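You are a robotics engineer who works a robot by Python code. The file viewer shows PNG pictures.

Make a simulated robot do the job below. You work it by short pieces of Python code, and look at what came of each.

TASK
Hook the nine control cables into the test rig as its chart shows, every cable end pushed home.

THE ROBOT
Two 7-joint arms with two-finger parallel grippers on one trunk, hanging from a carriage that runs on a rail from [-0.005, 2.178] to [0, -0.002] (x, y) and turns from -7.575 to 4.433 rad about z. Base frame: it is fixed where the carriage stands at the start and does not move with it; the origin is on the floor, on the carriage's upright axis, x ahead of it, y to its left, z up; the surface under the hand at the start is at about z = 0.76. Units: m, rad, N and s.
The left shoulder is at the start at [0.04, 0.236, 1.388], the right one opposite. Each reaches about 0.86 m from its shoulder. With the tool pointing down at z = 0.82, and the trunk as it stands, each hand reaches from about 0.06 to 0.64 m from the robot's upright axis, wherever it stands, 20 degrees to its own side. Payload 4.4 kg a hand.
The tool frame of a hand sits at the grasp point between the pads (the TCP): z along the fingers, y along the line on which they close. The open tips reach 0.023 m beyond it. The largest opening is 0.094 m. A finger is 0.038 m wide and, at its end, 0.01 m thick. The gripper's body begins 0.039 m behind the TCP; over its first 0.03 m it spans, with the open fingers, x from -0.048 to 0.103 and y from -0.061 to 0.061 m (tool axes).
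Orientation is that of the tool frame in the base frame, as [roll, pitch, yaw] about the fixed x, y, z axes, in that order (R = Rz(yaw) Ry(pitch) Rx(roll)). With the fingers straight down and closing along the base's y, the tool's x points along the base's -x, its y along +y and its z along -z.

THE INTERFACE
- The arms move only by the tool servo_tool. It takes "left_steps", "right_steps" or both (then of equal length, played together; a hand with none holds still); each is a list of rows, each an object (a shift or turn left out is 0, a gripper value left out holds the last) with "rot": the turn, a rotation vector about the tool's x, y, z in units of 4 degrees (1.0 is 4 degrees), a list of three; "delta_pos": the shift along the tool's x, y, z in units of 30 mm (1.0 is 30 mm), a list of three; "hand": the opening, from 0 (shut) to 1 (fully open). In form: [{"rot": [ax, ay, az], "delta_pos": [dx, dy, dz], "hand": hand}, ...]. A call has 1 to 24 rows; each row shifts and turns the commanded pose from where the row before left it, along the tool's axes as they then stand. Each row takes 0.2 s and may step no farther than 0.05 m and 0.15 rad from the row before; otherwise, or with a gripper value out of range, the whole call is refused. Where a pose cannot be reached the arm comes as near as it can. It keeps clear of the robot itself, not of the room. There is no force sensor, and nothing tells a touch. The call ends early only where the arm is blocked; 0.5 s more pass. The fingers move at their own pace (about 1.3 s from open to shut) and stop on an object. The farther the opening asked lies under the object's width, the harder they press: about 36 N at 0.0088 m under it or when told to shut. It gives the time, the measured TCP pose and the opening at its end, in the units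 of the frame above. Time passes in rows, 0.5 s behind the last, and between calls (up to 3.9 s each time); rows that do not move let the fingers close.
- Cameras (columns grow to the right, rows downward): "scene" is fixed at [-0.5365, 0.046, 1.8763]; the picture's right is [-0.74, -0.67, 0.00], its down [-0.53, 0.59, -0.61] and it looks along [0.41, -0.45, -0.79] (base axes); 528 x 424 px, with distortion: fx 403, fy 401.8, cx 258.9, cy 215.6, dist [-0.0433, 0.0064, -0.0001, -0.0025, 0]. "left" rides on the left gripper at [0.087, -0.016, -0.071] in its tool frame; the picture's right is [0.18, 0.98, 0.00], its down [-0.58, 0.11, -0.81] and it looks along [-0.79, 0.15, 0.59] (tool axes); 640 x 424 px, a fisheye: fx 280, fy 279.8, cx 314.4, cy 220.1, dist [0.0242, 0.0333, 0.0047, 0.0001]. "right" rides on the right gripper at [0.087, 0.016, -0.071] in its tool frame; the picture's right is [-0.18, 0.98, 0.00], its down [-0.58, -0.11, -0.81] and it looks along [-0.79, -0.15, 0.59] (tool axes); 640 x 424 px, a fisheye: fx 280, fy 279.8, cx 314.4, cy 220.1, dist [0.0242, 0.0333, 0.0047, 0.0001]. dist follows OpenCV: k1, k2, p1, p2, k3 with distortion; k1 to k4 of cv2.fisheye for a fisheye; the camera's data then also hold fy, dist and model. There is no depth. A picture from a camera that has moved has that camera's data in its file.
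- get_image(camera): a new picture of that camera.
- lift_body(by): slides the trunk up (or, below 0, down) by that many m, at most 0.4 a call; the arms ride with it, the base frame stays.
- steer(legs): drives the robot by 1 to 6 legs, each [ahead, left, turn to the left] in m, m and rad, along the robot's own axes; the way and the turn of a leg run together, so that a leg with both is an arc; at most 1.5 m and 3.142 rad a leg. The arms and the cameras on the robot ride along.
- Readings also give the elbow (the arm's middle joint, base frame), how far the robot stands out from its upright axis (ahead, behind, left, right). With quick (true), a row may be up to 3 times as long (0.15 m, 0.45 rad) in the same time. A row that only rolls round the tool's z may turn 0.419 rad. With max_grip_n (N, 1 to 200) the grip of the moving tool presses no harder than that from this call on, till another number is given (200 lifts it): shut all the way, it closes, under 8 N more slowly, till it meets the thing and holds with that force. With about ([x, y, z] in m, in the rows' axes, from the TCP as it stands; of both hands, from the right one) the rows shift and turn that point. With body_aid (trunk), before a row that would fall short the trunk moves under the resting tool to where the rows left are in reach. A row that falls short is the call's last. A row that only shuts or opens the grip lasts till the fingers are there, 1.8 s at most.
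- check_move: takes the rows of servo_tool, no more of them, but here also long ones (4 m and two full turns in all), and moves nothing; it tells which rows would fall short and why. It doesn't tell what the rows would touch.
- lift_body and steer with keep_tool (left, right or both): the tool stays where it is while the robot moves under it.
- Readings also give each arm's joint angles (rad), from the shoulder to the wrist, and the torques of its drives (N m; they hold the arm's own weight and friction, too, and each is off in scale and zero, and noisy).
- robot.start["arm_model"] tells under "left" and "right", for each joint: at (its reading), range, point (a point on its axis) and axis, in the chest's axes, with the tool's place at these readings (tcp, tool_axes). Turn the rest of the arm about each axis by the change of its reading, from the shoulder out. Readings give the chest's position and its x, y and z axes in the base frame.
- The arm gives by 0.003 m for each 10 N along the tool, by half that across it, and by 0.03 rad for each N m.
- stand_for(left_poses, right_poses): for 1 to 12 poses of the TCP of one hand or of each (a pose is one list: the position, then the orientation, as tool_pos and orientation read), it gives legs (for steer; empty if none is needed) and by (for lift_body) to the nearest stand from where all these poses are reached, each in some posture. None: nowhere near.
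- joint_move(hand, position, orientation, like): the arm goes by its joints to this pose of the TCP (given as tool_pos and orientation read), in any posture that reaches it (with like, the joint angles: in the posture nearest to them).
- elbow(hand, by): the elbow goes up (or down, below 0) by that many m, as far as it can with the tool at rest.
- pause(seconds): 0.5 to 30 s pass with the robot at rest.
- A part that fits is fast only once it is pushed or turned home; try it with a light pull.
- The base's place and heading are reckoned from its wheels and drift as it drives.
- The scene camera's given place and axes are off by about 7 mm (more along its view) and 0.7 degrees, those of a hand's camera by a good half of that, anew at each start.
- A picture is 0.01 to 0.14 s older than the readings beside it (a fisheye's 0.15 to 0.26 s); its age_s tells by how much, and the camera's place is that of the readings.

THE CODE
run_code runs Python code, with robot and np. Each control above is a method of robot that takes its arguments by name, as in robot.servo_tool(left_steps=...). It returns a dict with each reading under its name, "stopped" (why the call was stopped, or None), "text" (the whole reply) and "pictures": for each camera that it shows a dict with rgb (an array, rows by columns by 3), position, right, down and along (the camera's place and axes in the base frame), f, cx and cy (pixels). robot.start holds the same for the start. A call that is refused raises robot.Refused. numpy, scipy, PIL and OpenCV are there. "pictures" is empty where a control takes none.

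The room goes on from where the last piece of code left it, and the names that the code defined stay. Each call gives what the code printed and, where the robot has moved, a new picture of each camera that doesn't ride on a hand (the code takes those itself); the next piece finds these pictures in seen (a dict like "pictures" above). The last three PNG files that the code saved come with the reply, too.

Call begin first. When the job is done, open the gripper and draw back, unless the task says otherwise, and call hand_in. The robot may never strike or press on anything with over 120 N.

Request:
begin()

```text
The code runs in /workdir/runs/start0.
t: 0.0
left_tool_pos: [0.4432, -0.0694, 1.3226]
left_orientation: [-3.142, 0.0, 3.141]
left_grip_width: 0.0942
left_joint angles: [1.606, 0.11, -1.339, 1.679, -1.51, 1.801, -1.56]
left_joint torques: [23.04, 0.19, 9.31, -1.9, 0.16, -0.07, 0.03]
left_elbow: [0.4131, 0.2469, 1.4092]
right_tool_pos: [0.3368, -0.3937, 1.2321]
right_orientation: [3.141, 0.0, -3.14]
right_grip_width: 0.0939
right_joint angles: [-0.206, 2.023, -0.04, 2.33, 1.737, -1.084, 0.756]
right_joint torques: [9.52, 12.93, 5.55, -1.42, -0.05, -0.11, 0.3]
right_elbow: [0.1044, -0.5702, 1.5439]
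trunk travel left (down, up): [-0.525, 0.245]
robot x, y, heading: [0.0017, 0.0014, -0.001]
stands out: [0.499, 0.094, 0.308, 0.656]
chest position: [-0.0006, 0.0025, 1.3884]
chest axes: [[1.0, 0.0, 0.0], [0.0, 1.0, 0.0], [0.0, 0.0, 1.0]]
at 0 s; pictures: scene
```

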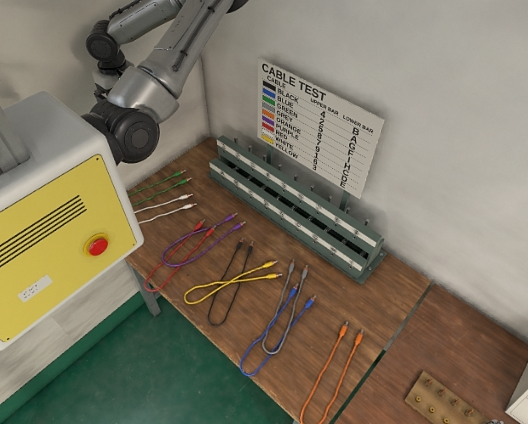

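```python
import numpy as np, cv2, json
from PIL import Image
s=robot.start
for k,v in s.items():
    if k=='pictures':
        for c,p in v.items(): print(c,{a:b for a,b in p.items() if a!='rgb'})
    else: print(k,v)
def save(p,name,scale=1,crop=None):
    im=p['rgb'] if isinstance(p,dict) else p
    if crop: im=im[crop[1]:crop[3],crop[0]:crop[2]]
    if scale!=1: im=cv2.resize(im,None,fx=scale,fy=scale,interpolation=cv2.INTER_CUBIC)
    Image.fromarray(im).save(name)
save(s['pictures']['scene'],'scene.png',3)
L=robot.get_image(camera='left');R=robot.get_image(camera='right')
print(L.keys()); print(L['text'])
save(L['pictures']['left'],'l.png',2);save(R['pictures']['right'],'r.png',2)
print({a:b for a,b in L['pictures']['left'].items() if a!='rgb'})
```

```text
stopped None
text t: 0.0
left_tool_pos: [0.4432, -0.0694, 1.3226]
left_orientation: [-3.142, 0.0, 3.141]
left_grip_width: 0.0942
left_joint angles: [1.606, 0.11, -1.339, 1.679, -1.51, 1.801, -1.56]
left_joint torques: [23.04, 0.19, 9.31, -1.9, 0.16, -0.07, 0.03]
left_elbow: [0.4131, 0.2469, 1.4092]
right_tool_pos: [0.3368, -0.3937, 1.2321]
right_orientation: [3.141, 0.0, -3.14]
right_grip_width: 0.0939
right_joint angles: [-0.206, 2.023, -0.04, 2.33, 1.737, -1.084, 0.756]
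right_joint torques: [9.52, 12.93, 5.55, -1.42, -0.05, -0.11, 0.3]
right_elbow: [0.1044, -0.5702, 1.5439]
trunk travel left (down, up): [-0.525, 0.245]
robot x, y, heading: [0.0017, 0.0014, -0.001]
stands out: [0.499, 0.094, 0.308, 0.656]
chest position: [-0.0006, 0.0025, 1.3884]
chest axes: [[1.0, 0.0, 0.0], [0.0, 1.0, 0.0], [0.0, 0.0, 1.0]]
t 0.0
left_tool_pos [0.4432, -0.0694, 1.3226]
left_orientation [-3.142, 0.0, 3.141]
left_grip_width 0.0942
left_joint angles [1.606, 0.11, -1.339, 1.679, -1.51, 1.801, -1.56]
left_joint torques [23.04, 0.19, 9.31, -1.9, 0.16, -0.07, 0.03]
left_elbow [0.4131, 0.2469, 1.4092]
right_tool_pos [0.3368, -0.3937, 1.2321]
right_orientation [3.141, 0.0, -3.14]
right_grip_width 0.0939
right_joint angles [-0.206, 2.023, -0.04, 2.33, 1.737, -1.084, 0.756]
right_joint torques [9.52, 12.93, 5.55, -1.42, -0.05, -0.11, 0.3]
right_elbow [0.1044, -0.5702, 1.5439]
trunk travel left (down, up) [-0.525, 0.245]
robot x, y, heading [0.0017, 0.0014, -0.001]
stands out [0.499, 0.094, 0.308, 0.656]
chest position [-0.0006, 0.0025, 1.3884]
chest axes [[1.0, 0.0, 0.0], [0.0, 1.0, 0.0], [0.0, 0.0, 1.0]]
scene {'position': array([-0.5365,  0.046 ,  1.8763]), 'right': array([-0.743 , -0.6693,  0.    ]), 'down': array([-0.53  ,  0.5883, -0.6108]), 'along': array([ 0.4088, -0.4538, -0.7918]), 'f': 403.0, 'cx': 258.9, 'cy': 215.6, 'fy': 401.8, 'dist': array([-0.0433,  0.0064, -0.0001, -0.0025,  0.    ]), 'model': 'radial', 'age_s': 0.043}
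right {'position': array([ 0.2482, -0.3789,  1.3024]), 'right': array([ 0.1845,  0.9828, -0.001 ]), 'down': array([ 0.5823, -0.1085,  0.8057]), 'along': array([ 0.7918, -0.1491, -0.5924]), 'f': 280.0, 'cx': 314.4, 'cy': 220.1, 'fy': 279.8, 'dist': array([0.0242, 0.0333, 0.0047, 0.0001]), 'model': 'fisheye', 'age_s': 0.243}
left {'position': array([ 0.3559, -0.0861,  1.3942]), 'right': array([-0.1858,  0.9826, -0.0011]), 'down': array([0.58  , 0.1106, 0.8071]), 'along': array([ 0.7932,  0.1493, -0.5904]), 'f': 280.0, 'cx': 314.4, 'cy': 220.1, 'fy': 279.8, 'dist': array([0.0242, 0.0333, 0.0047, 0.0001]), 'model': 'fisheye', 'age_s': 0.171}
arm_model {'left': {'at': [1.605, 0.11013, -1.33814, 1.67953, -1.51006, 1.80188, -1.56085], 'range': [[-1.15192, 2.96706], [-0.40143, 2.56563], [-2.56563, 2.56563], [0.03491, 2.51327], [-2.86234, 2.86234], [-2.00713, 2.00713], [-3.00197, 3.00197]], 'point': [[0.04, 0.1614, 0.0], [0.04, 0.2344, 0.0], [0.1516, 0.2467, 0.0038], [0.4151, 0.2453, 0.02], [0.4453, 0.144, 0.0457], [0.4432, -0.0714, 0.0964], [0.4432, -0.0714, 0.0414]], 'axis': [[0.0, -1.0, 0.0], [-0.0341, 0.0, 0.9994], [-0.9934, -0.1099, -0.0339], [0.0585, -0.2291, -0.9716], [0.0095, 0.9734, -0.2289], [1.0, -0.0097, 0.0], [0.0, -0.0001, 1.0]], 'slides': [False, False, False, False, False, False, False], 'tcp': [0.4432, -0.0714, -0.0656], 'tool_axes': [[-1.0, -0.0002, 0.0], [-0.0002, 1.0, 0.0001], [0.0, 0.0001, -1.0]]}, 'right': {'at': [-0.20508, 2.02319, -0.03997, 2.32967, 1.73713, -1.08402, 0.75573], 'range': [[-1.15192, 2.96706], [-0.40143, 2.56563], [-2.56563, 2.56563], [0.03491, 2.51327], [-2.86234, 2.86234], [-2.00713, 2.00713], [-3.00197, 3.00197]], 'point': [[0.04, -0.1614, 0.0], [0.04, -0.2343, 0.0], [0.05, -0.3354, 0.0481], [0.1037, -0.5717, 0.1528], [0.1936, -0.5294, 0.1087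], [0.336, -0.3952, 0.0052], [0.336, -0.3952, -0.0498]], 'axis': [[0.0, -1.0, 0.0], [-0.979, 0.0, 0.2037], [0.089, -0.8994, 0.428], [0.2221, 0.4368, 0.8717], [0.6433, 0.6062, -0.4677], [0.6858, -0.7278, 0.0], [0.0, 0.0, -1.0]], 'slides': [False, False, False, False, False, False, False], 'tcp': [0.336, -0.3952, -0.1568], 'tool_axes': [[-1.0, -0.0001, 0.0], [-0.0001, 1.0, 0.0], [0.0, 0.0, -1.0]]}}
dict_keys(['stopped', 'text', 'taken', 'pictures'])
taken
{'position': array([ 0.3559, -0.0861,  1.3942]), 'right': array([-0.1858,  0.9826, -0.0011]), 'down': array([0.58  , 0.1106, 0.8071]), 'along': array([ 0.7932,  0.1493, -0.5904]), 'f': 280.0, 'cx': 314.4, 'cy': 220.1, 'fy': 279.8, 'dist': array([0.0242, 0.0333, 0.0047, 0.0001]), 'model': 'fisheye', 'age_s': 0.171}
at 0 s; pictures: scene.png, l.png, r.png
```

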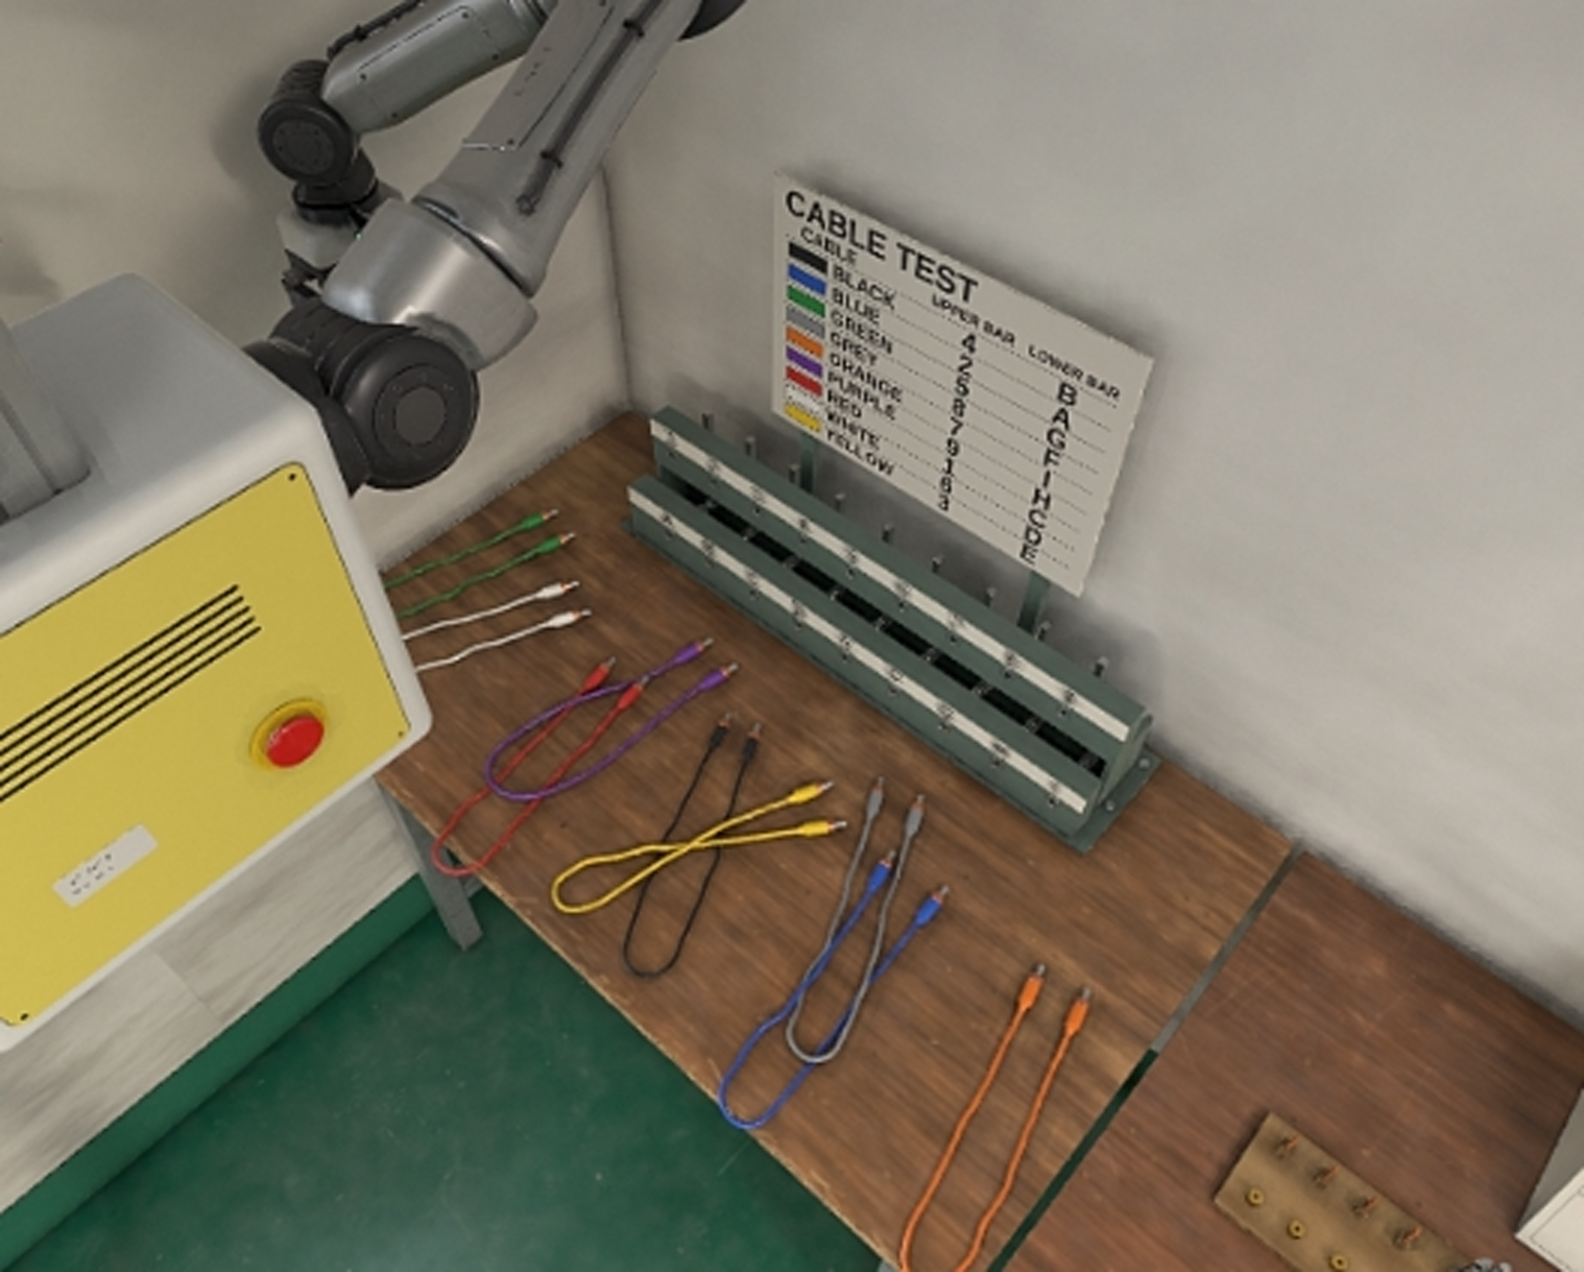

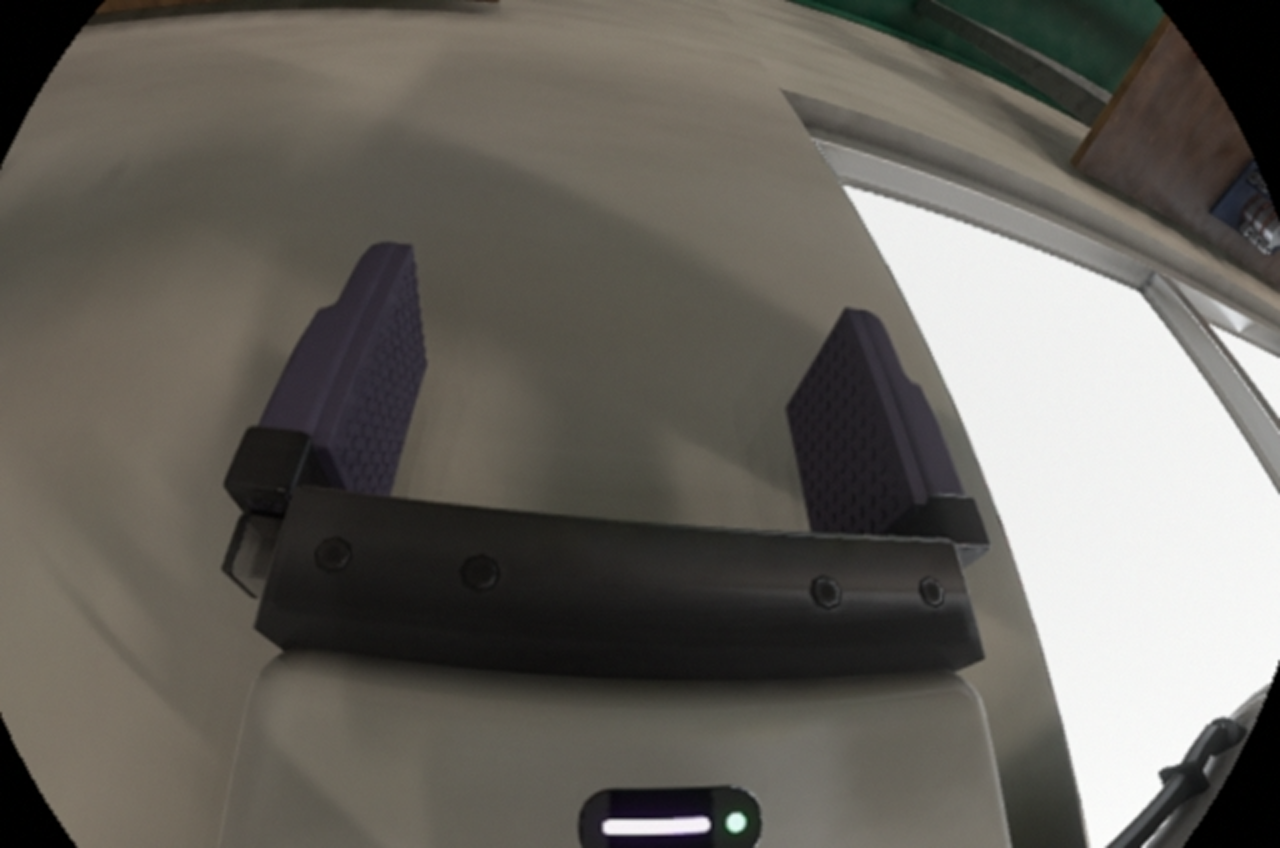

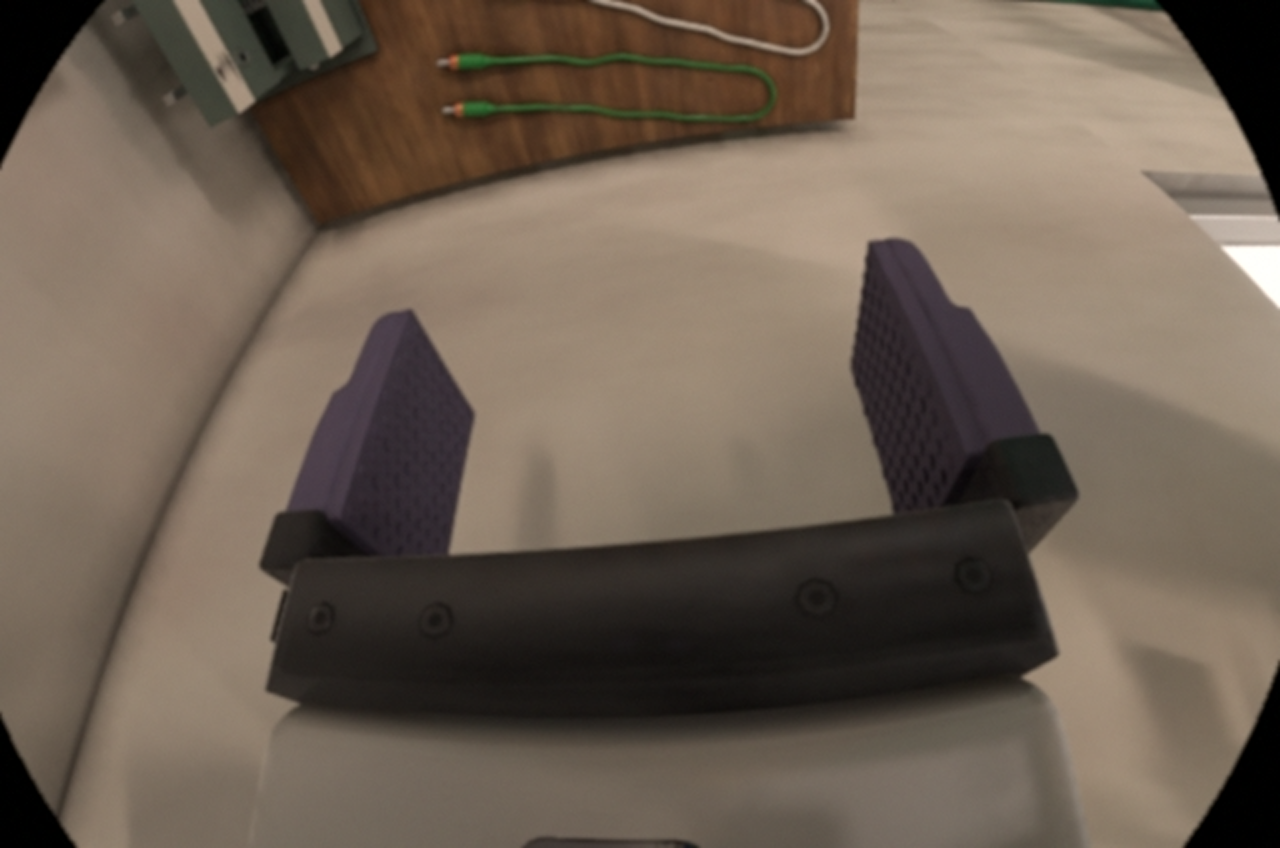

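```python
from scipy.spatial.transform import Rotation as Rot
np.set_printoptions(precision=4,suppress=True,linewidth=160)
def KD(p):
    K=np.array([[p['f'],0,p['cx']],[0,p['fy'],p['cy']],[0,0,1.]]);return K,np.array(p['dist'],float)
def camR(p):
    M=np.array([p['right'],p['down'],p['along']]).T
    U,_,V=np.linalg.svd(M);return U@V
def ray(p,uv):
    K,D=KD(p);uv=np.array(uv,float).reshape(-1,1,2)
    if p['model']=='fisheye':
        x=(uv[:,0,0]-K[0,2])/K[0,0];y=(uv[:,0,1]-K[1,2])/K[1,1]
        td=np.hypot(x,y);t=td.copy()
        for i in range(20):
            f=t*(1+D[0]*t**2+D[1]*t**4+D[2]*t**6+D[3]*t**8)-td
            df=1+3*D[0]*t**2+5*D[1]*t**4+7*D[2]*t**6+9*D[3]*t**8
            t-=f/df
        s=np.sin(t)/np.maximum(td,1e-9)
        d=np.stack([x*s,y*s,np.cos(t)],1)
    else:
        n=cv2.undistortPoints(uv,K,D)[:,0]
        d=np.c_[n,np.ones(len(n))];d/=np.linalg.norm(d,axis=1)[:,None]
    return d@camR(p).T
def proj(p,X):
    K,D=KD(p);X=np.array(X,float).reshape(-1,3)
    c=(X-p['position'])@camR(p)
    if p['model']=='fisheye':
        r=np.hypot(c[:,0],c[:,1]);t=np.arctan2(r,c[:,2])
        td=t*(1+D[0]*t**2+D[1]*t**4+D[2]*t**6+D[3]*t**8)
        s=td/np.maximum(r,1e-9)
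        return np.stack([K[0,0]*c[:,0]*s+K[0,2],K[1,1]*c[:,1]*s+K[1,2]],1)
    return cv2.projectPoints(c,np.zeros(3),np.zeros(3),K,D)[0][:,0]
def onplane(p,uv,z=0.76,ax=2):
    d=ray(p,uv);t=(z-p['position'][ax])/d[:,ax];return p['position']+d*t[:,None]
S0=s['pictures']['scene']
pts={'tab corner':(632,412),'tab right back':(1295,852),'tab front':(378,782),'tab front2':(900,1262),'rig base fl':(625,527),'rig base fr':(1086,852),'rig base br':(1160,762),
'green1':(535,521),'green2':(553,544),'white1':(553,591),'white2':(563,619),'red1':(597,678),'red2':(630,696),'pur1':(690,652),'pur2':(715,680),'bl1':(718,735),'bl2':(751,746),'y1':(806,793),'y2':(820,828),'gr1':(875,800),'gr2':(914,818),'b1':(880,875),'b2':(930,908),'o1':(1030,992),'o2':(1077,1015)}
for k,v in pts.items(): print(k,onplane(S0,(np.array(v)+.5)/3-.5,0.765)[0])
def ortho(p,x0,x1,y0,y1,z,res=0.001):
    xs=np.arange(x1,x0,-res);ys=np.arange(y0,y1,res)
    XX,YY=np.meshgrid(xs,ys)
    uv=proj(p,np.c_[XX.ravel(),YY.ravel(),np.full(XX.size,z)]).reshape(*XX.shape,2).astype(np.float32)
    return cv2.remap(p['rgb'],uv[...,0],uv[...,1],cv2.INTER_CUBIC)
save(ortho(S0,-0.7,0.7,-0.9,0,0.765),'o.png')
```

```text
tab corner [ 0.4592 -0.7615  0.765 ]
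tab right back [-0.5414 -0.7511  0.765 ]
tab front [ 0.2334 -0.1688  0.765 ]
tab front2 [-0.4774 -0.1742  0.765 ]
rig base fl [ 0.3089 -0.6054  0.765 ]
rig base fr [-0.3779 -0.6057  0.765 ]
rig base br [-0.3775 -0.7526  0.765 ]
green1 [ 0.4012 -0.5365  0.765 ]
green2 [ 0.3544 -0.5254  0.765 ]
white1 [ 0.2964 -0.4741  0.765 ]
white2 [ 0.2548 -0.453   0.765 ]
red1 [ 0.161  -0.4208  0.765 ]
red2 [ 0.1148 -0.4285  0.765 ]
pur1 [ 0.1085 -0.5184  0.765 ]
pur2 [ 0.0592 -0.5087  0.765 ]
bl1 [ 0.0047 -0.4567  0.765 ]
bl2 [-0.0321 -0.4704  0.765 ]
y1 [-0.116  -0.4658  0.765 ]
y2 [-0.1548 -0.4437  0.765 ]
gr1 [-0.1761 -0.5082  0.765 ]
gr2 [-0.2204 -0.5187  0.765 ]
b1 [-0.2357 -0.4434  0.765 ]
b2 [-0.296  -0.4484  0.765 ]
o1 [-0.4214 -0.4428  0.765 ]
o2 [-0.468  -0.4538  0.765 ]
at 0 s; pictures: o.png
```

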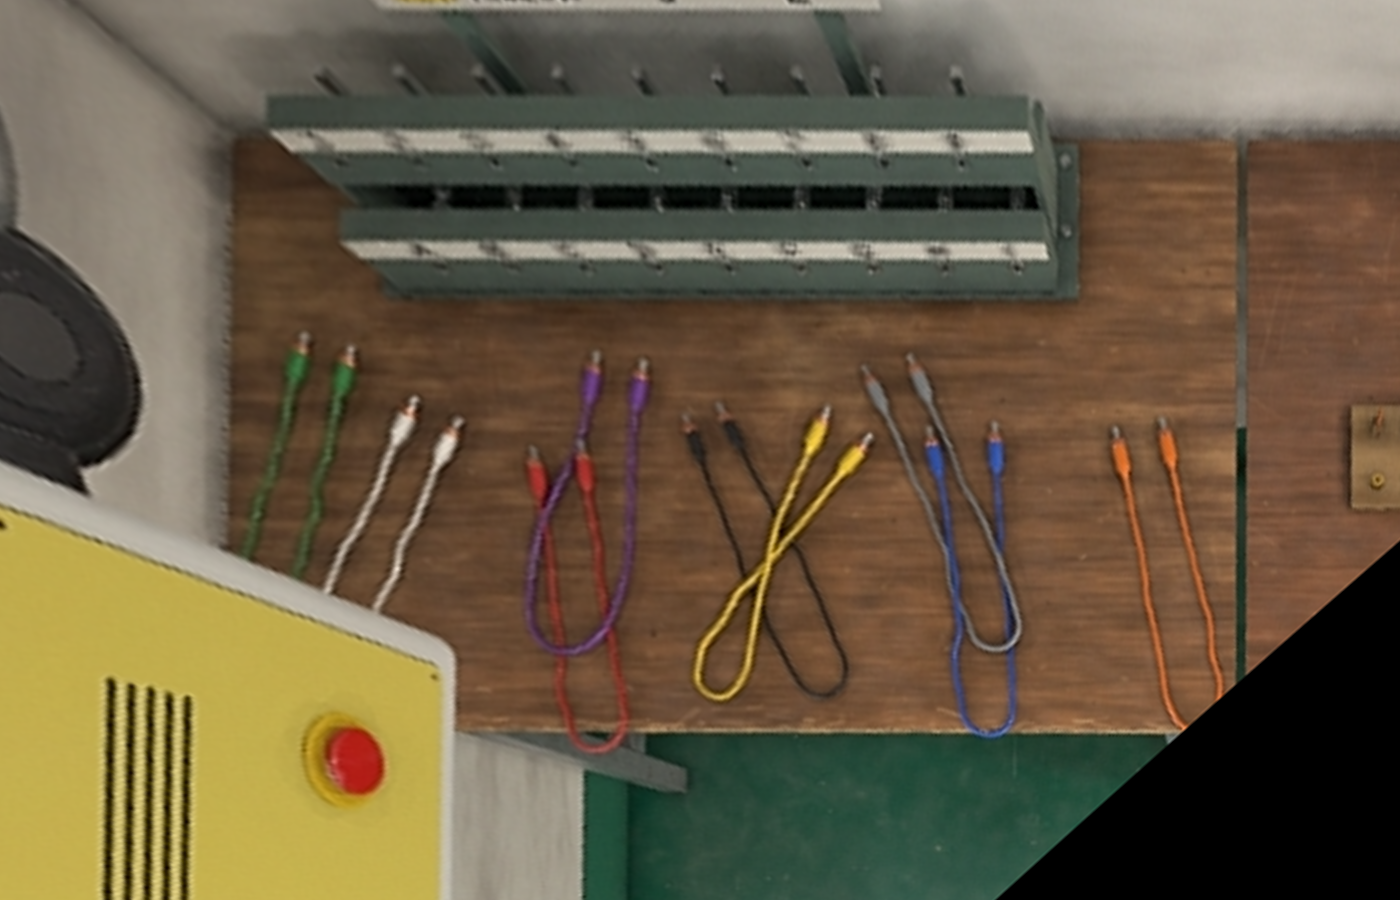

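```python
def s3(u,v): return ((u+.5)/3-.5,(v+.5)/3-.5)
def s2(u,v): return ((u+.5)/2-.5,(v+.5)/2-.5)
for uv in [(10,1265),(200,1095),(415,925)]: print('floor',onplane(S0,s3(*uv),0)[0])
R0=R['pictures']['right'];L0=L['pictures']['left']
def tri(obs):
    A=np.zeros((3,3));b=np.zeros(3)
    for p,uv in obs:
        d=ray(p,uv)[0];M=np.eye(3)-np.outer(d,d);A+=M;b+=M@p['position']
    X=np.linalg.solve(A,b)
    return X,[np.round(proj(p,X)[0]-np.array(uv),1) for p,uv in obs]
print('corner',tri([(S0,s3(632,412)),(R0,s2(318,226))]))
print('g1',tri([(S0,s3(535,521)),(R0,s2(478,108))]))
print('g2',tri([(S0,s3(553,544)),(R0,s2(474,62))]))
print('upper bar tl',tri([(S0,s3(651,420)),(R0,s2(254,102))]))
print('upper bar tl back',tri([(S0,s3(668,406)),(R0,s2(213,126))]))
# wall corner line
for uv in [(603,165),(620,300)]:
    d=ray(S0,s3(*uv))[0];print(d, np.arctan2(d[1],d[0]))
for uv in [(60,810),(200,430),(300,260)]:
    d=ray(R0,s2(*uv))[0];print(d, np.arctan2(d[1],d[0]))
print(onplane(R0,[s2(855,118),s2(600,160),s2(318,226)],0.76))
save(S0,'a.png',6,(190,40,400,300))
```

```text
floor [0.4972 0.5336 0.    ]
floor [0.5079 0.2127 0.    ]
floor [ 0.4892 -0.1881 -0.    ]
corner (array([ 0.4874, -0.7939,  0.7433]), [array([ 1.4, -2.9]), array([ 4.5, -3.4])])
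g1 (array([ 0.4146, -0.5547,  0.7476]), [array([ 2. , -1.1]), array([ 4.4, -0.1])])
g2 (array([ 0.368 , -0.5436,  0.7466]), [array([ 1.9, -1.1]), array([ 4.4, -0.1])])
upper bar tl (array([ 0.3006, -0.6639,  0.9151]), [array([ 0.7, -1.3]), array([ 3. , -1.8])])
upper bar tl back (array([ 0.3004, -0.6951,  0.9237]), [array([ 1.2, -2.7]), array([ 5.6, -4.4])])
[ 0.6712 -0.546  -0.5014] -0.6828235148034117
[ 0.6284 -0.5115 -0.5861] -0.6832264974433278
[ 0.4962 -0.8582  0.1317] -1.046529529982678
[ 0.4449 -0.776  -0.4471] -1.0501870543142715
[ 0.3549 -0.6137 -0.7052] -1.0465066594000954
[[ 0.4794 -0.1935  0.76  ]
 [ 0.4929 -0.4557  0.76  ]
 [ 0.4848 -0.7979  0.76  ]]
at 0 s; pictures: a.png
```

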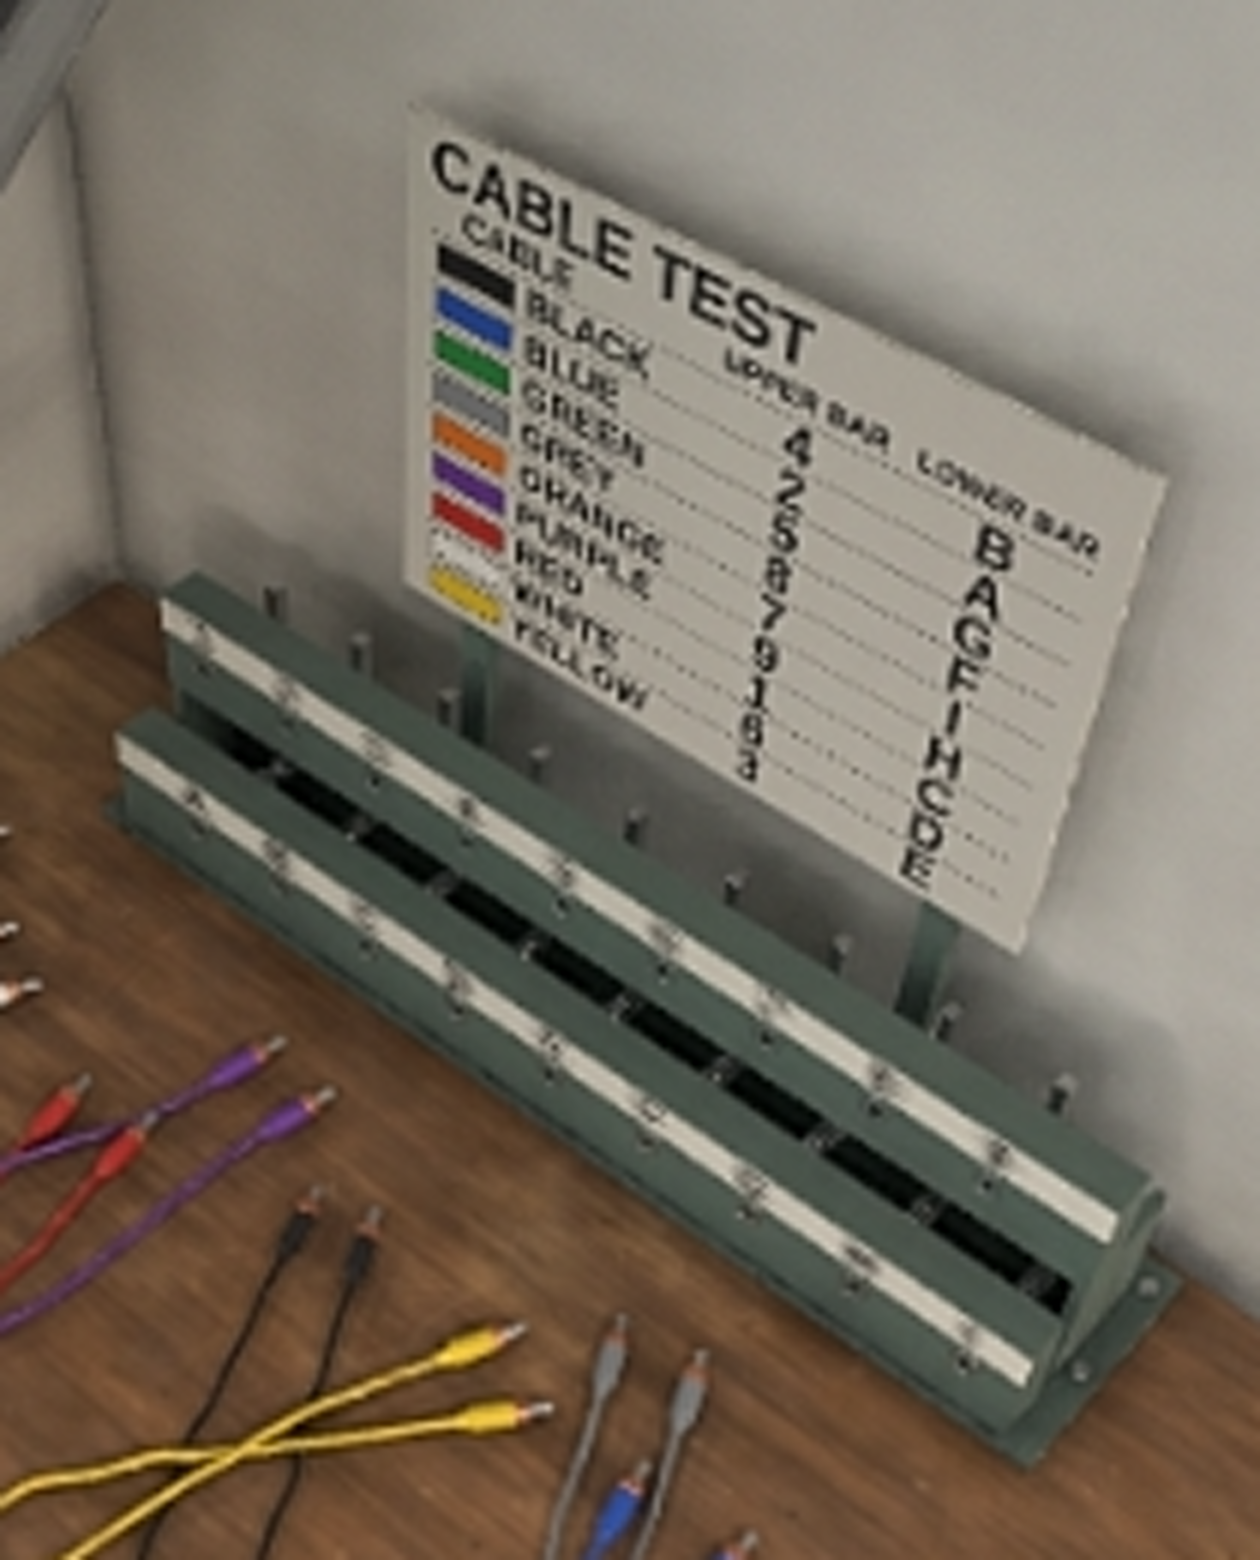

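```python
from scipy.optimize import least_squares
AM=s['arm_model']
def fk(h,q):
    m=AM[h];T=np.eye(4);P=[]
    for i in range(7):
        a=np.array(m['axis'][i]);a=a/np.linalg.norm(a);p=np.array(m['point'][i])
        P.append((T@np.r_[p,1])[:3])
        Ri=Rot.from_rotvec(a*(q[i]-m['at'][i])).as_matrix()
        Ti=np.eye(4);Ti[:3,:3]=Ri;Ti[:3,3]=p-Ri@p
        T=T@Ti
    tcp=(T@np.r_[m['tcp'],1])[:3];Rt=T[:3,:3]@np.array(m['tool_axes']).T
    return tcp,Rt,np.array(P)
def iks(h,pos,Rt,n=40,seed=0):
    rng=np.random.default_rng(seed);lo,hi=np.array(AM[h]['range']).T;out=[]
    def f(q):
        p,R_,_=fk(h,q);return np.r_[p-pos,0.3*Rot.from_matrix(R_@Rt.T).as_rotvec()]
    for i in range(n):
        r=least_squares(f,rng.uniform(lo,hi),bounds=(lo+.03,hi-.03),max_nfev=60)
        if r.cost<1e-8: out.append(r.x)
    return out
RD=np.diag([-1.,1,-1])
for pos in [(0.28,0.15,-0.30),(0.3,0.1,-0.2)]:
    print(pos)
    sol=iks('left',np.array(pos),RD,25)
    for q in sorted(sol,key=lambda q:fk('left',q)[2][3][2]):
        P=fk('left',q)[2];print(np.round(q,2),P[3],round(np.hypot(*P[3][:2]),3))
import time;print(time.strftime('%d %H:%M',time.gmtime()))
```

```text
(0.28, 0.15, -0.3)
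Traceback (most recent call last):
  File "code4", line 25, in <module>
    sol=iks('left',np.array(pos),RD,25)
  File "code4", line 19, in iks
    r=least_squares(f,rng.uniform(lo,hi),bounds=(lo+.03,hi-.03),max_nfev=60)
ValueError: Initial guess is outside of provided bounds
at 0 s; pictures: none, as the robot has not moved
```

```python
def iks(h,pos,Rt,n=40,seed=0):
    rng=np.random.default_rng(seed);lo,hi=np.array(AM[h]['range']).T;out=[]
    def f(q):
        p,R_,_=fk(h,q);return np.r_[p-pos,0.3*Rot.from_matrix(R_@Rt.T).as_rotvec()]
    for i in range(n):
        r=least_squares(f,rng.uniform(lo+.05,hi-.05),bounds=(lo+.03,hi-.03),max_nfev=60)
        if r.cost<1e-8: out.append(r.x)
    return out
import time;t0=time.time()
for pos in [(0.28,0.15,-0.30),(0.3,0.1,-0.2),(0.33,-0.07,-0.066)]:
    print(pos)
    sol=iks('left',np.array(pos),RD,20)
    for q in sorted(sol,key=lambda q:fk('left',q)[2][3][2]):
        P=fk('left',q)[2];print(np.round(q,2),P[3],round(np.hypot(*P[3][:2]),3))
print(time.time()-t0)
```

```text
(0.28, 0.15, -0.3)
[ 0.64  0.72 -1.12  2.48  0.95 -1.92  1.49] [ 0.2305  0.4587 -0.2337] 0.513
[ 0.84  0.77 -1.34  2.48  1.01 -1.78  1.59] [ 0.2606  0.4723 -0.1895] 0.539
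[ 1.03  0.78 -1.55  2.48 -2.09  1.65 -1.47] [ 0.2868  0.4768 -0.1467] 0.556
[ 1.08  0.78 -1.6   2.48  1.06 -1.62  1.69] [ 0.2923  0.4768 -0.1373] 0.559
[ 1.14  0.78 -1.67  2.48 -2.08  1.57 -1.42] [ 0.3006  0.476  -0.1222] 0.563
[ 1.36  0.75 -1.91  2.48 -2.05  1.41 -1.34] [ 0.3267  0.4667 -0.0711] 0.57
[ 1.5   0.7  -2.06  2.48  1.1  -1.3   1.86] [ 0.342   0.4549 -0.0374] 0.569
(0.3, 0.1, -0.2)
[ 1.06  0.54 -1.2   2.46  1.35 -1.96  1.8 ] [ 0.3378  0.4028 -0.1555] 0.526
[ 1.07  0.55 -1.21  2.46  1.36 -1.95  1.8 ] [ 0.3389  0.404  -0.152 ] 0.527
[ 1.13  0.56 -1.27  2.46  1.37 -1.89  1.81] [ 0.3442  0.4092 -0.1347] 0.535
[ 1.13  0.57 -1.27  2.46  1.37 -1.89  1.81] [ 0.3447  0.4097 -0.1328] 0.535
[ 1.21  0.58 -1.36  2.46  1.39 -1.81  1.83] [ 0.351   0.4151 -0.1088] 0.544
[ 1.37  0.6  -1.51  2.46 -1.72  1.66 -1.29] [ 0.3603  0.4204 -0.0636] 0.554
[ 1.43  0.6  -1.57  2.46  1.43 -1.61  1.86] [ 0.363   0.4208 -0.0463] 0.556
[ 1.83  0.53 -1.98  2.46  1.5  -1.22  1.9 ] [0.3694 0.3988 0.0753] 0.544
(0.33, -0.07, -0.066)
[ 1.45  0.03 -1.18  2.01  1.62 -1.98  1.96] [ 0.4139  0.2182 -0.0337] 0.468
[ 1.5   0.05 -1.22  2.01  1.65 -1.92  1.95] [ 0.4153  0.2247 -0.0171] 0.472
[ 1.54  0.07 -1.25  2.01 -1.47  1.87 -1.19] [ 0.4157  0.2297 -0.0029] 0.475
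[ 1.54  0.07 -1.26  2.01  1.68 -1.87  1.95] [ 0.4158  0.23   -0.0018] 0.475
[ 1.68  0.1  -1.38  2.01  1.76 -1.7   1.92] [0.4127 0.2426 0.0475] 0.479
[ 1.83  0.12 -1.52  2.01 -1.3   1.54 -1.25] [0.4026 0.2488 0.0977] 0.473
[ 1.86  0.12 -1.55  2.01 -1.28  1.5  -1.26] [0.3994 0.2493 0.1088] 0.471
[ 2.09  0.11 -1.75  2.01  2.01 -1.27  1.79] [0.3695 0.2434 0.1804] 0.443
[ 2.12  0.1  -1.78  2.01  2.03 -1.23  1.77] [0.3638 0.2413 0.1906] 0.437
[ 2.57 -0.1  -2.17  2.01  2.56 -0.81  1.34] [0.2548 0.1725 0.3021] 0.308
14.000729322433472
at 0 s; pictures: none, as the robot has not moved
```

```python
ST=dict(s)
def upd(r):
    for k,v in r.items():
        if k not in('pictures','text'): ST[k]=v
    if r.get('stopped'): print('STOPPED:',r['stopped'])
    return r
def pose(h):
    return np.array(ST[h+'_tool_pos']),Rot.from_euler('xyz',ST[h+'_orientation']).as_matrix()
def rows_to(p0,R0,p1,R1,step=0.03,astep=0.12,hand=None,n=None):
    rv=Rot.from_matrix(R0.T@R1).as_rotvec();d=np.array(p1)-p0
    if n is None: n=int(max(1,np.ceil(np.linalg.norm(d)/step-1e-6),np.ceil(np.linalg.norm(rv)/astep-1e-6)))
    rows=[];Rc=R0.copy()
    for i in range(n):
        r={'rot':list(map(float,rv/n/np.radians(4))),'delta_pos':list(map(float,Rc.T@d/n/0.03))}
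        if hand is not None: r['hand']=float(hand)
        rows.append(r);Rc=Rc@Rot.from_rotvec(rv/n).as_matrix()
    return rows
def play(h,rows,**kw):
    r=None
    for i in range(0,len(rows),24):
        r=upd(robot.servo_tool(**{h+'_steps':rows[i:i+24]},**kw))
        if r.get('stopped'): break
    return r
def goto(h,p=None,R=None,step=0.03,astep=0.12,hand=None,**kw):
    p0,R0=pose(h)
    p=p0 if p is None else np.array(p,float);R=R0 if R is None else R
    return play(h,rows_to(p0,R0,p,R,step,astep,hand),**kw)
def show(hs=('left','right')):
    for h in hs: print(h,np.array(ST[h+'_tool_pos']),np.array(ST[h+'_orientation']),'w',ST[h+'_grip_width'],'q',np.array(ST[h+'_joint angles']),'elb',np.array(ST[h+'_elbow']))
    print('t',ST['t'],'base',ST['robot x, y, heading'],'chest',ST['chest position'],'out',ST['stands out'])
upd(robot.lift_body(by=0.2));show()
p0,R0_=pose('left')
rows=rows_to(p0,R0_,np.array([0.30,0.05,1.25]),RD)
print(robot.check_move(left_steps=rows)['text'])
r=play('left',rows);show();print(r['text'])
```

```text
left [ 0.4435 -0.0692  1.5212] [-3.142  0.     3.141] w 0.0942 q [ 1.604  0.11  -1.339  1.679 -1.51   1.801 -1.56 ] elb [0.4155 0.247  1.6089]
right [ 0.3362 -0.3926  1.429 ] [ 3.141  0.    -3.14 ] w 0.0939 q [-0.208  2.021 -0.038  2.33   1.735 -1.084  0.757] elb [ 0.1055 -0.5705  1.7373]
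t 3.1 base [0.0017, 0.0014, -0.001] chest [-0.0, 0.0008, 1.5883] out [0.499, 0.094, 0.308, 0.656]
every row is in reach
left [0.2994 0.0493 1.251 ] [-3.142  0.002  3.141] w 0.0942 q [ 1.204  0.44  -1.805  2.239 -2.073  1.485 -1.281] elb [0.3654 0.3675 1.4582]
right [ 0.3358 -0.394   1.4301] [ 3.141  0.    -3.14 ] w 0.0939 q [-0.209  2.023 -0.038  2.33   1.735 -1.082  0.757] elb [ 0.1058 -0.5702  1.7391]
t 5.7 base [0.0017, 0.0014, -0.001] chest [-0.0002, 0.0008, 1.5875] out [0.443, 0.094, 0.434, 0.656]
t: 5.7
left_tool_pos: [0.2994, 0.0493, 1.251]
left_orientation: [-3.142, 0.002, 3.141]
left_grip_width: 0.0942
left_joint angles: [1.204, 0.44, -1.805, 2.239, -2.073, 1.485, -1.281]
left_joint torques: [17.94, -0.99, 8.07, 3.2, 0.3, -0.05, 0.01]
left_elbow: [0.3654, 0.3675, 1.4582]
right_tool_pos: [0.3358, -0.394, 1.4301]
right_orientation: [3.141, 0.0, -3.14]
right_grip_width: 0.0939
right_joint angles: [-0.209, 2.023, -0.038, 2.33, 1.735, -1.082, 0.757]
right_joint torques: [8.61, 13.01, 5.4, -1.36, -0.09, -0.04, 0.35]
right_elbow: [0.1058, -0.5702, 1.7391]
left joints allow a turn about the tool's z of: [2.094, -4.538]
trunk travel left (down, up): [-0.725, 0.045]
robot x, y, heading: [0.0017, 0.0014, -0.001]
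stands out: [0.443, 0.094, 0.434, 0.656]
chest position: [-0.0002, 0.0008, 1.5875]
chest axes: [[1.0, 0.0, 0.0001], [0.0, 1.0, 0.0], [-0.0001, 0.0, 1.0]]
at 6 s; pictures: scene
```

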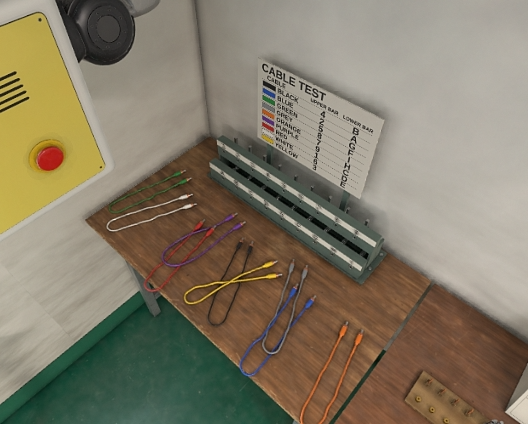

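```python
S1=seen['scene']
save(ortho(S1,-0.65,0.6,-0.9,0,0.755),'o.png')
r=goto('left',[0.24,0.08,0.98],RD);show(['left'])
r=upd(robot.elbow(hand='left',by=-0.15));show(['left'])
```

```text
left [0.2403 0.0827 0.981 ] [-3.142  0.     3.141] w 0.0942 q [ 0.775  0.393 -2.059  1.695 -2.548  1.065 -1.367] elb [0.2791 0.3521 1.3249]
t 8.2 base [0.0017, 0.0014, -0.001] chest [-0.0003, 0.0008, 1.5875] out [0.392, 0.094, 0.429, 0.656]
left [0.2401 0.0827 0.9814] [-3.142 -0.002  3.141] w 0.0942 q [ 0.117  0.414 -1.147  1.698 -2.861  1.372 -2.03 ] elb [0.0946 0.3598 1.2376]
t 10.1 base [0.0017, 0.0014, -0.001] chest [-0.0005, 0.0008, 1.587] out [0.392, 0.094, 0.435, 0.656]
at 10 s; pictures: scene, o.png
```

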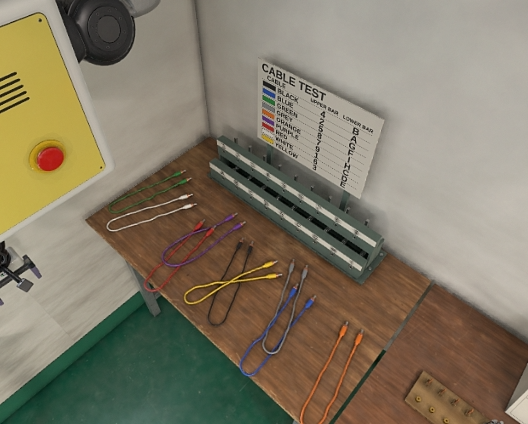

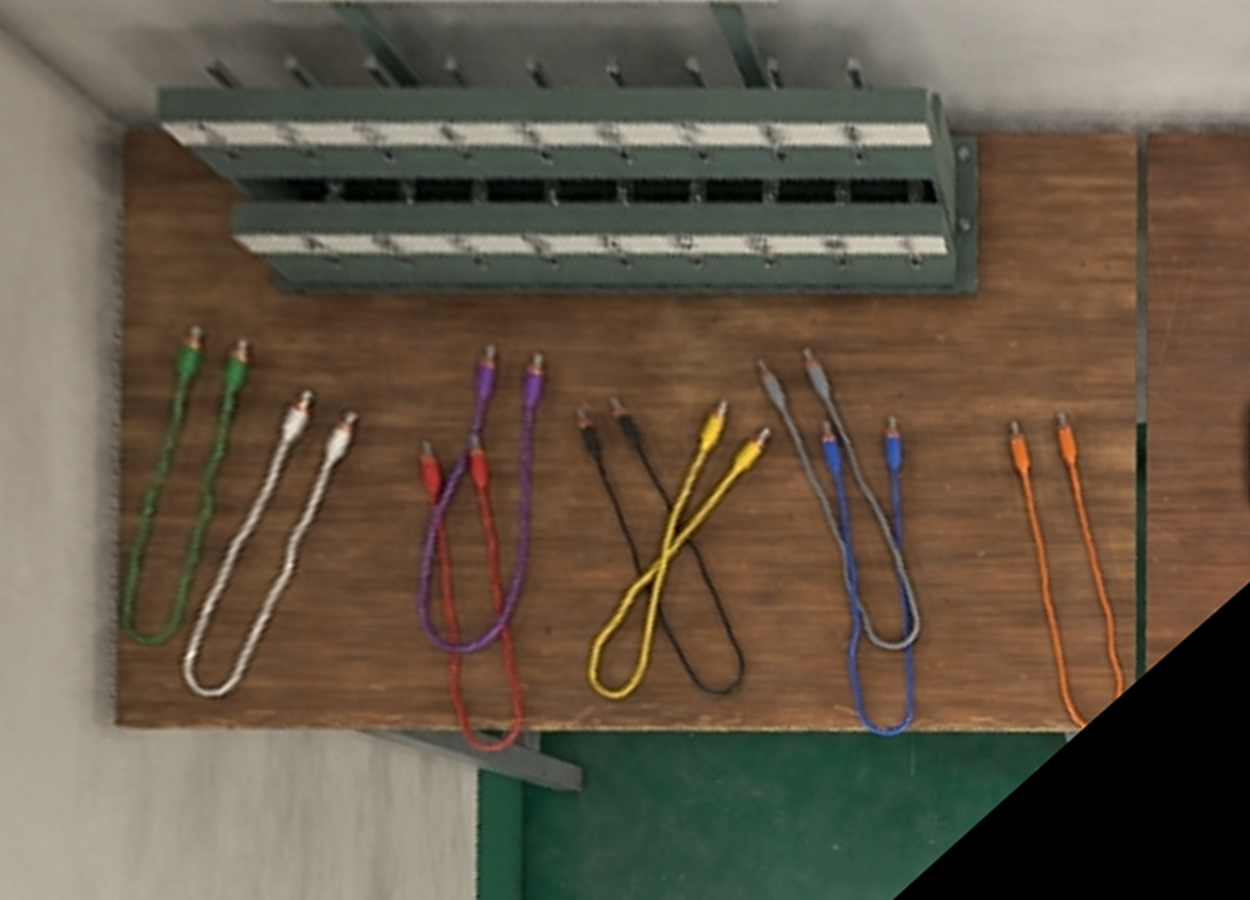

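```python
r=goto('right',[0.33,-0.22,1.12],RD);show()
r=upd(robot.steer(legs=[[0,0,-np.pi/2]]));show();print(r['text'])
```

```text
left [0.2411 0.0832 0.9805] [-3.142  0.     3.141] w 0.0942 q [ 0.119  0.415 -1.148  1.698 -2.861  1.372 -2.028] elb [0.0955 0.3631 1.2378]
right [ 0.332  -0.2827  1.2339] [ 3.141  0.    -3.14 ] w 0.0939 q [-1.162  2.56   0.213  2.281  0.93  -0.532  1.82 ] elb [ 0.34   -0.4318  1.6868]
t 12.2 base [0.0017, 0.0014, -0.001] chest [-0.0002, 0.0006, 1.5874] out [0.419, 0.094, 0.435, 0.513]
left [ 0.081  -0.2402  0.982 ] [-3.141  0.     1.566] w 0.0942 q [ 0.119  0.414 -1.148  1.696 -2.861  1.37  -2.028] elb [ 0.359  -0.0959  1.2379]
right [-0.2857 -0.3266  1.2341] [-3.139  0.     1.566] w 0.0939 q [-1.162  2.559  0.213  2.279  0.932 -0.532  1.817] elb [-0.4385 -0.3382  1.6838]
t 16.4 base [-0.0016, 0.0028, -1.575] chest [-0.0002, 0.0008, 1.5872] out [0.419, 0.094, 0.435, 0.513]
t: 16.4
left_tool_pos: [0.081, -0.2402, 0.982]
left_orientation: [-3.141, 0.0, 1.566]
left_grip_width: 0.0942
left_joint angles: [0.119, 0.414, -1.148, 1.696, -2.861, 1.37, -2.028]
left_joint torques: [8.94, 0.61, 3.05, 6.65, 0.16, -0.12, 0.04]
left_elbow: [0.359, -0.0959, 1.2379]
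right_tool_pos: [-0.2857, -0.3266, 1.2341]
right_orientation: [-3.139, 0.0, 1.566]
right_grip_width: 0.0939
right_joint angles: [-1.162, 2.559, 0.213, 2.279, 0.932, -0.532, 1.817]
right_joint torques: [16.66, 2.81, 1.88, 1.56, 0.08, -0.08, 0.27]
right_elbow: [-0.4385, -0.3382, 1.6838]
trunk travel left (down, up): [-0.725, 0.045]
robot x, y, heading: [-0.0016, 0.0028, -1.575]
stands out: [0.419, 0.094, 0.435, 0.513]
chest position: [-0.0002, 0.0008, 1.5872]
chest axes: [[-0.006, -1.0, 0.0], [1.0, -0.006, 0.0001], [-0.0001, 0.0, 1.0]]
at 16 s; pictures: scene
```

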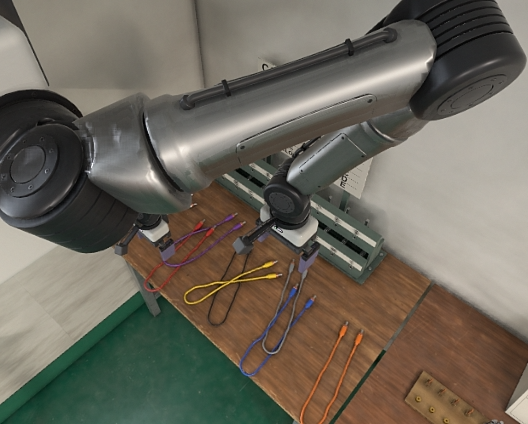

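```python
def RW(yaw=0,tilt=0,roll=0):
    # yaw about base z (0: plug points to -y); tilt>0: fingers point forward
    R0=np.array([[0,1,0],[1,0,0],[0,0,-1.]]).T
    return Rot.from_euler('z',yaw).as_matrix()@Rot.from_euler('y',roll).as_matrix()@Rot.from_euler('x',-tilt).as_matrix()@R0
print(RW(0,0.3))
def chest(z=None):
    c=np.array(ST['chest position']);A=np.array(ST['chest axes']).T
    if z is not None: c[2]=z
    return c,A
def iksb(h,p,R,z=None,n=16):
    c,A=chest(z);out=[]
    for q in iks(h,A.T@(np.array(p)-c),A.T@R,n):
        out.append((q,A@fk(h,q)[2][3]+c))
    return sorted(out,key=lambda a:a[1][2])
for h,p in [('right',(-0.25,-0.40,1.0)),('right',(-0.05,-0.55,0.8)),('left',(0.1,-0.55,0.8))]:
    print(h,p)
    for q,e in iksb(h,p,RW(),1.35): print(np.round(q,2),e)
```

```text
[[ 0.      1.      0.    ]
 [ 0.9553  0.     -0.2955]
 [-0.2955  0.     -0.9553]]
right (-0.25, -0.4, 1.0)
[ 0.35  0.68 -0.57  2.09  0.81 -1.91  0.79] [-0.4586 -0.1635  1.0755]
[ 0.39  0.73 -0.65  2.09  0.85 -1.85  0.84] [-0.4721 -0.1709  1.0907]
[ 0.83  0.95 -1.25  2.09  1.07 -1.52  1.08] [-0.5226 -0.2223  1.194 ]
[ 0.94  0.96 -1.38  2.09 -2.04  1.45 -2.03] [-0.526  -0.2327  1.2142]
[ 1.06  0.97 -1.53  2.09 -2.01  1.38 -1.99] [-0.5276 -0.2437  1.2357]
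[ 1.16  0.97 -1.66  2.09  1.15 -1.32  1.17] [-0.5274 -0.253   1.2535]
[ 1.79  0.73 -2.5   2.09  1.3  -0.82  1.38] [-0.4726 -0.326   1.3897]
right (-0.05, -0.55, 0.8)
[ 0.75  0.05 -1.1   0.81  0.71 -1.26  0.69] [-0.2265 -0.3034  1.0842]
left (0.1, -0.55, 0.8)
[ 0.56  0.04 -0.6   0.93  0.34 -1.4   0.45] [ 0.2292 -0.2616  1.0461]
[ 0.91  0.23 -1.54  0.93 -2.05  1.1  -2.33] [ 0.2869 -0.3343  1.1217]
[ 1.14  0.17 -2.11  0.93 -1.59  0.84 -2.25] [ 0.269  -0.3736  1.1794]
at 16 s; pictures: none, as the robot has not moved
```

```python
def eul(R): return list(map(float,Rot.from_matrix(R).as_euler('xyz')))
for q,e in iksb('left',(0.10,-0.38,1.05),RW(),None): print(np.round(q,2),e)
r=upd(robot.joint_move(hand='left',position=[0.10,-0.38,1.05],orientation=eul(RW()),like=[0.3,0.2,-0.7,1.5,0.3,-1.5,0.8]));show()
```

```text
[ 0.48  0.46 -1.2   1.65 -2.53  1.43 -2.07] [ 0.3715 -0.2116  1.2822]
[ 0.57  0.48 -1.34  1.64  0.68 -1.37  1.16] [ 0.3794 -0.2351  1.3005]
left [ 0.1004 -0.3784  1.0505] [-3.14   0.004  1.568] w 0.0942 q [ 0.182  0.265 -0.735  1.644  0.316 -1.597  0.733] elb [ 0.3087 -0.1281  1.2323]
right [-0.2857 -0.3266  1.2341] [-3.139  0.     1.566] w 0.0939 q [-1.161  2.559  0.213  2.281  0.934 -0.532  1.815] elb [-0.4385 -0.3382  1.6838]
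t 22.0 base [-0.0016, 0.0028, -1.575] chest [0.0005, 0.0011, 1.5877] out [0.434, 0.094, 0.39, 0.513]
at 22 s; pictures: scene
```

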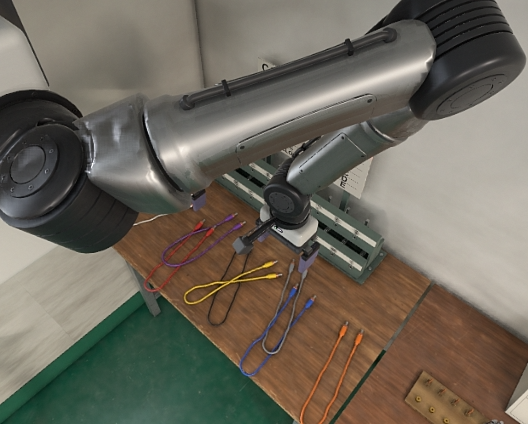

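```python
r=upd(robot.lift_body(by=-0.1));show()
r=upd(robot.joint_move(hand='right',position=[-0.28,-0.40,1.10],orientation=eul(RW()),like=[0.7,0.9,-1.1,2.0,1.0,-1.55,1.0]));show()
```

```text
left [ 0.1005 -0.3805  0.9506] [-3.14   0.005  1.568] w 0.0942 q [ 0.185  0.265 -0.74   1.635  0.318 -1.588  0.733] elb [ 0.3095 -0.1304  1.1335]
right [-0.2848 -0.3282  1.1352] [-3.139  0.     1.566] w 0.0939 q [-1.171  2.555  0.218  2.276  0.93  -0.538  1.815] elb [-0.439  -0.3388  1.586 ]
t 23.8 base [-0.0016, 0.0028, -1.575] chest [-0.001, 0.0013, 1.4913] out [0.435, 0.094, 0.39, 0.514]
Traceback (most recent call last):
  File "code11", line 3, in <module>
    r=upd(robot.joint_move(hand='right',position=[-0.28,-0.40,1.10],orientation=eul(RW()),like=[0.7,0.9,-1.1,2.0,1.0,-1.55,1.0]));show()
          ~~~~~~~~~~~~~~~~^^^^^^^^^^^^^^^^^^^^^^^^^^^^^^^^^^^^^^^^^^^^^^^^^^^^^^^^^^^^^^^^^^^^^^^^^^^^^^^^^^^^^^^^^^^^^^^^^^^^^^
Refused: it found no way there; nothing moved
at 24 s; pictures: scene
```

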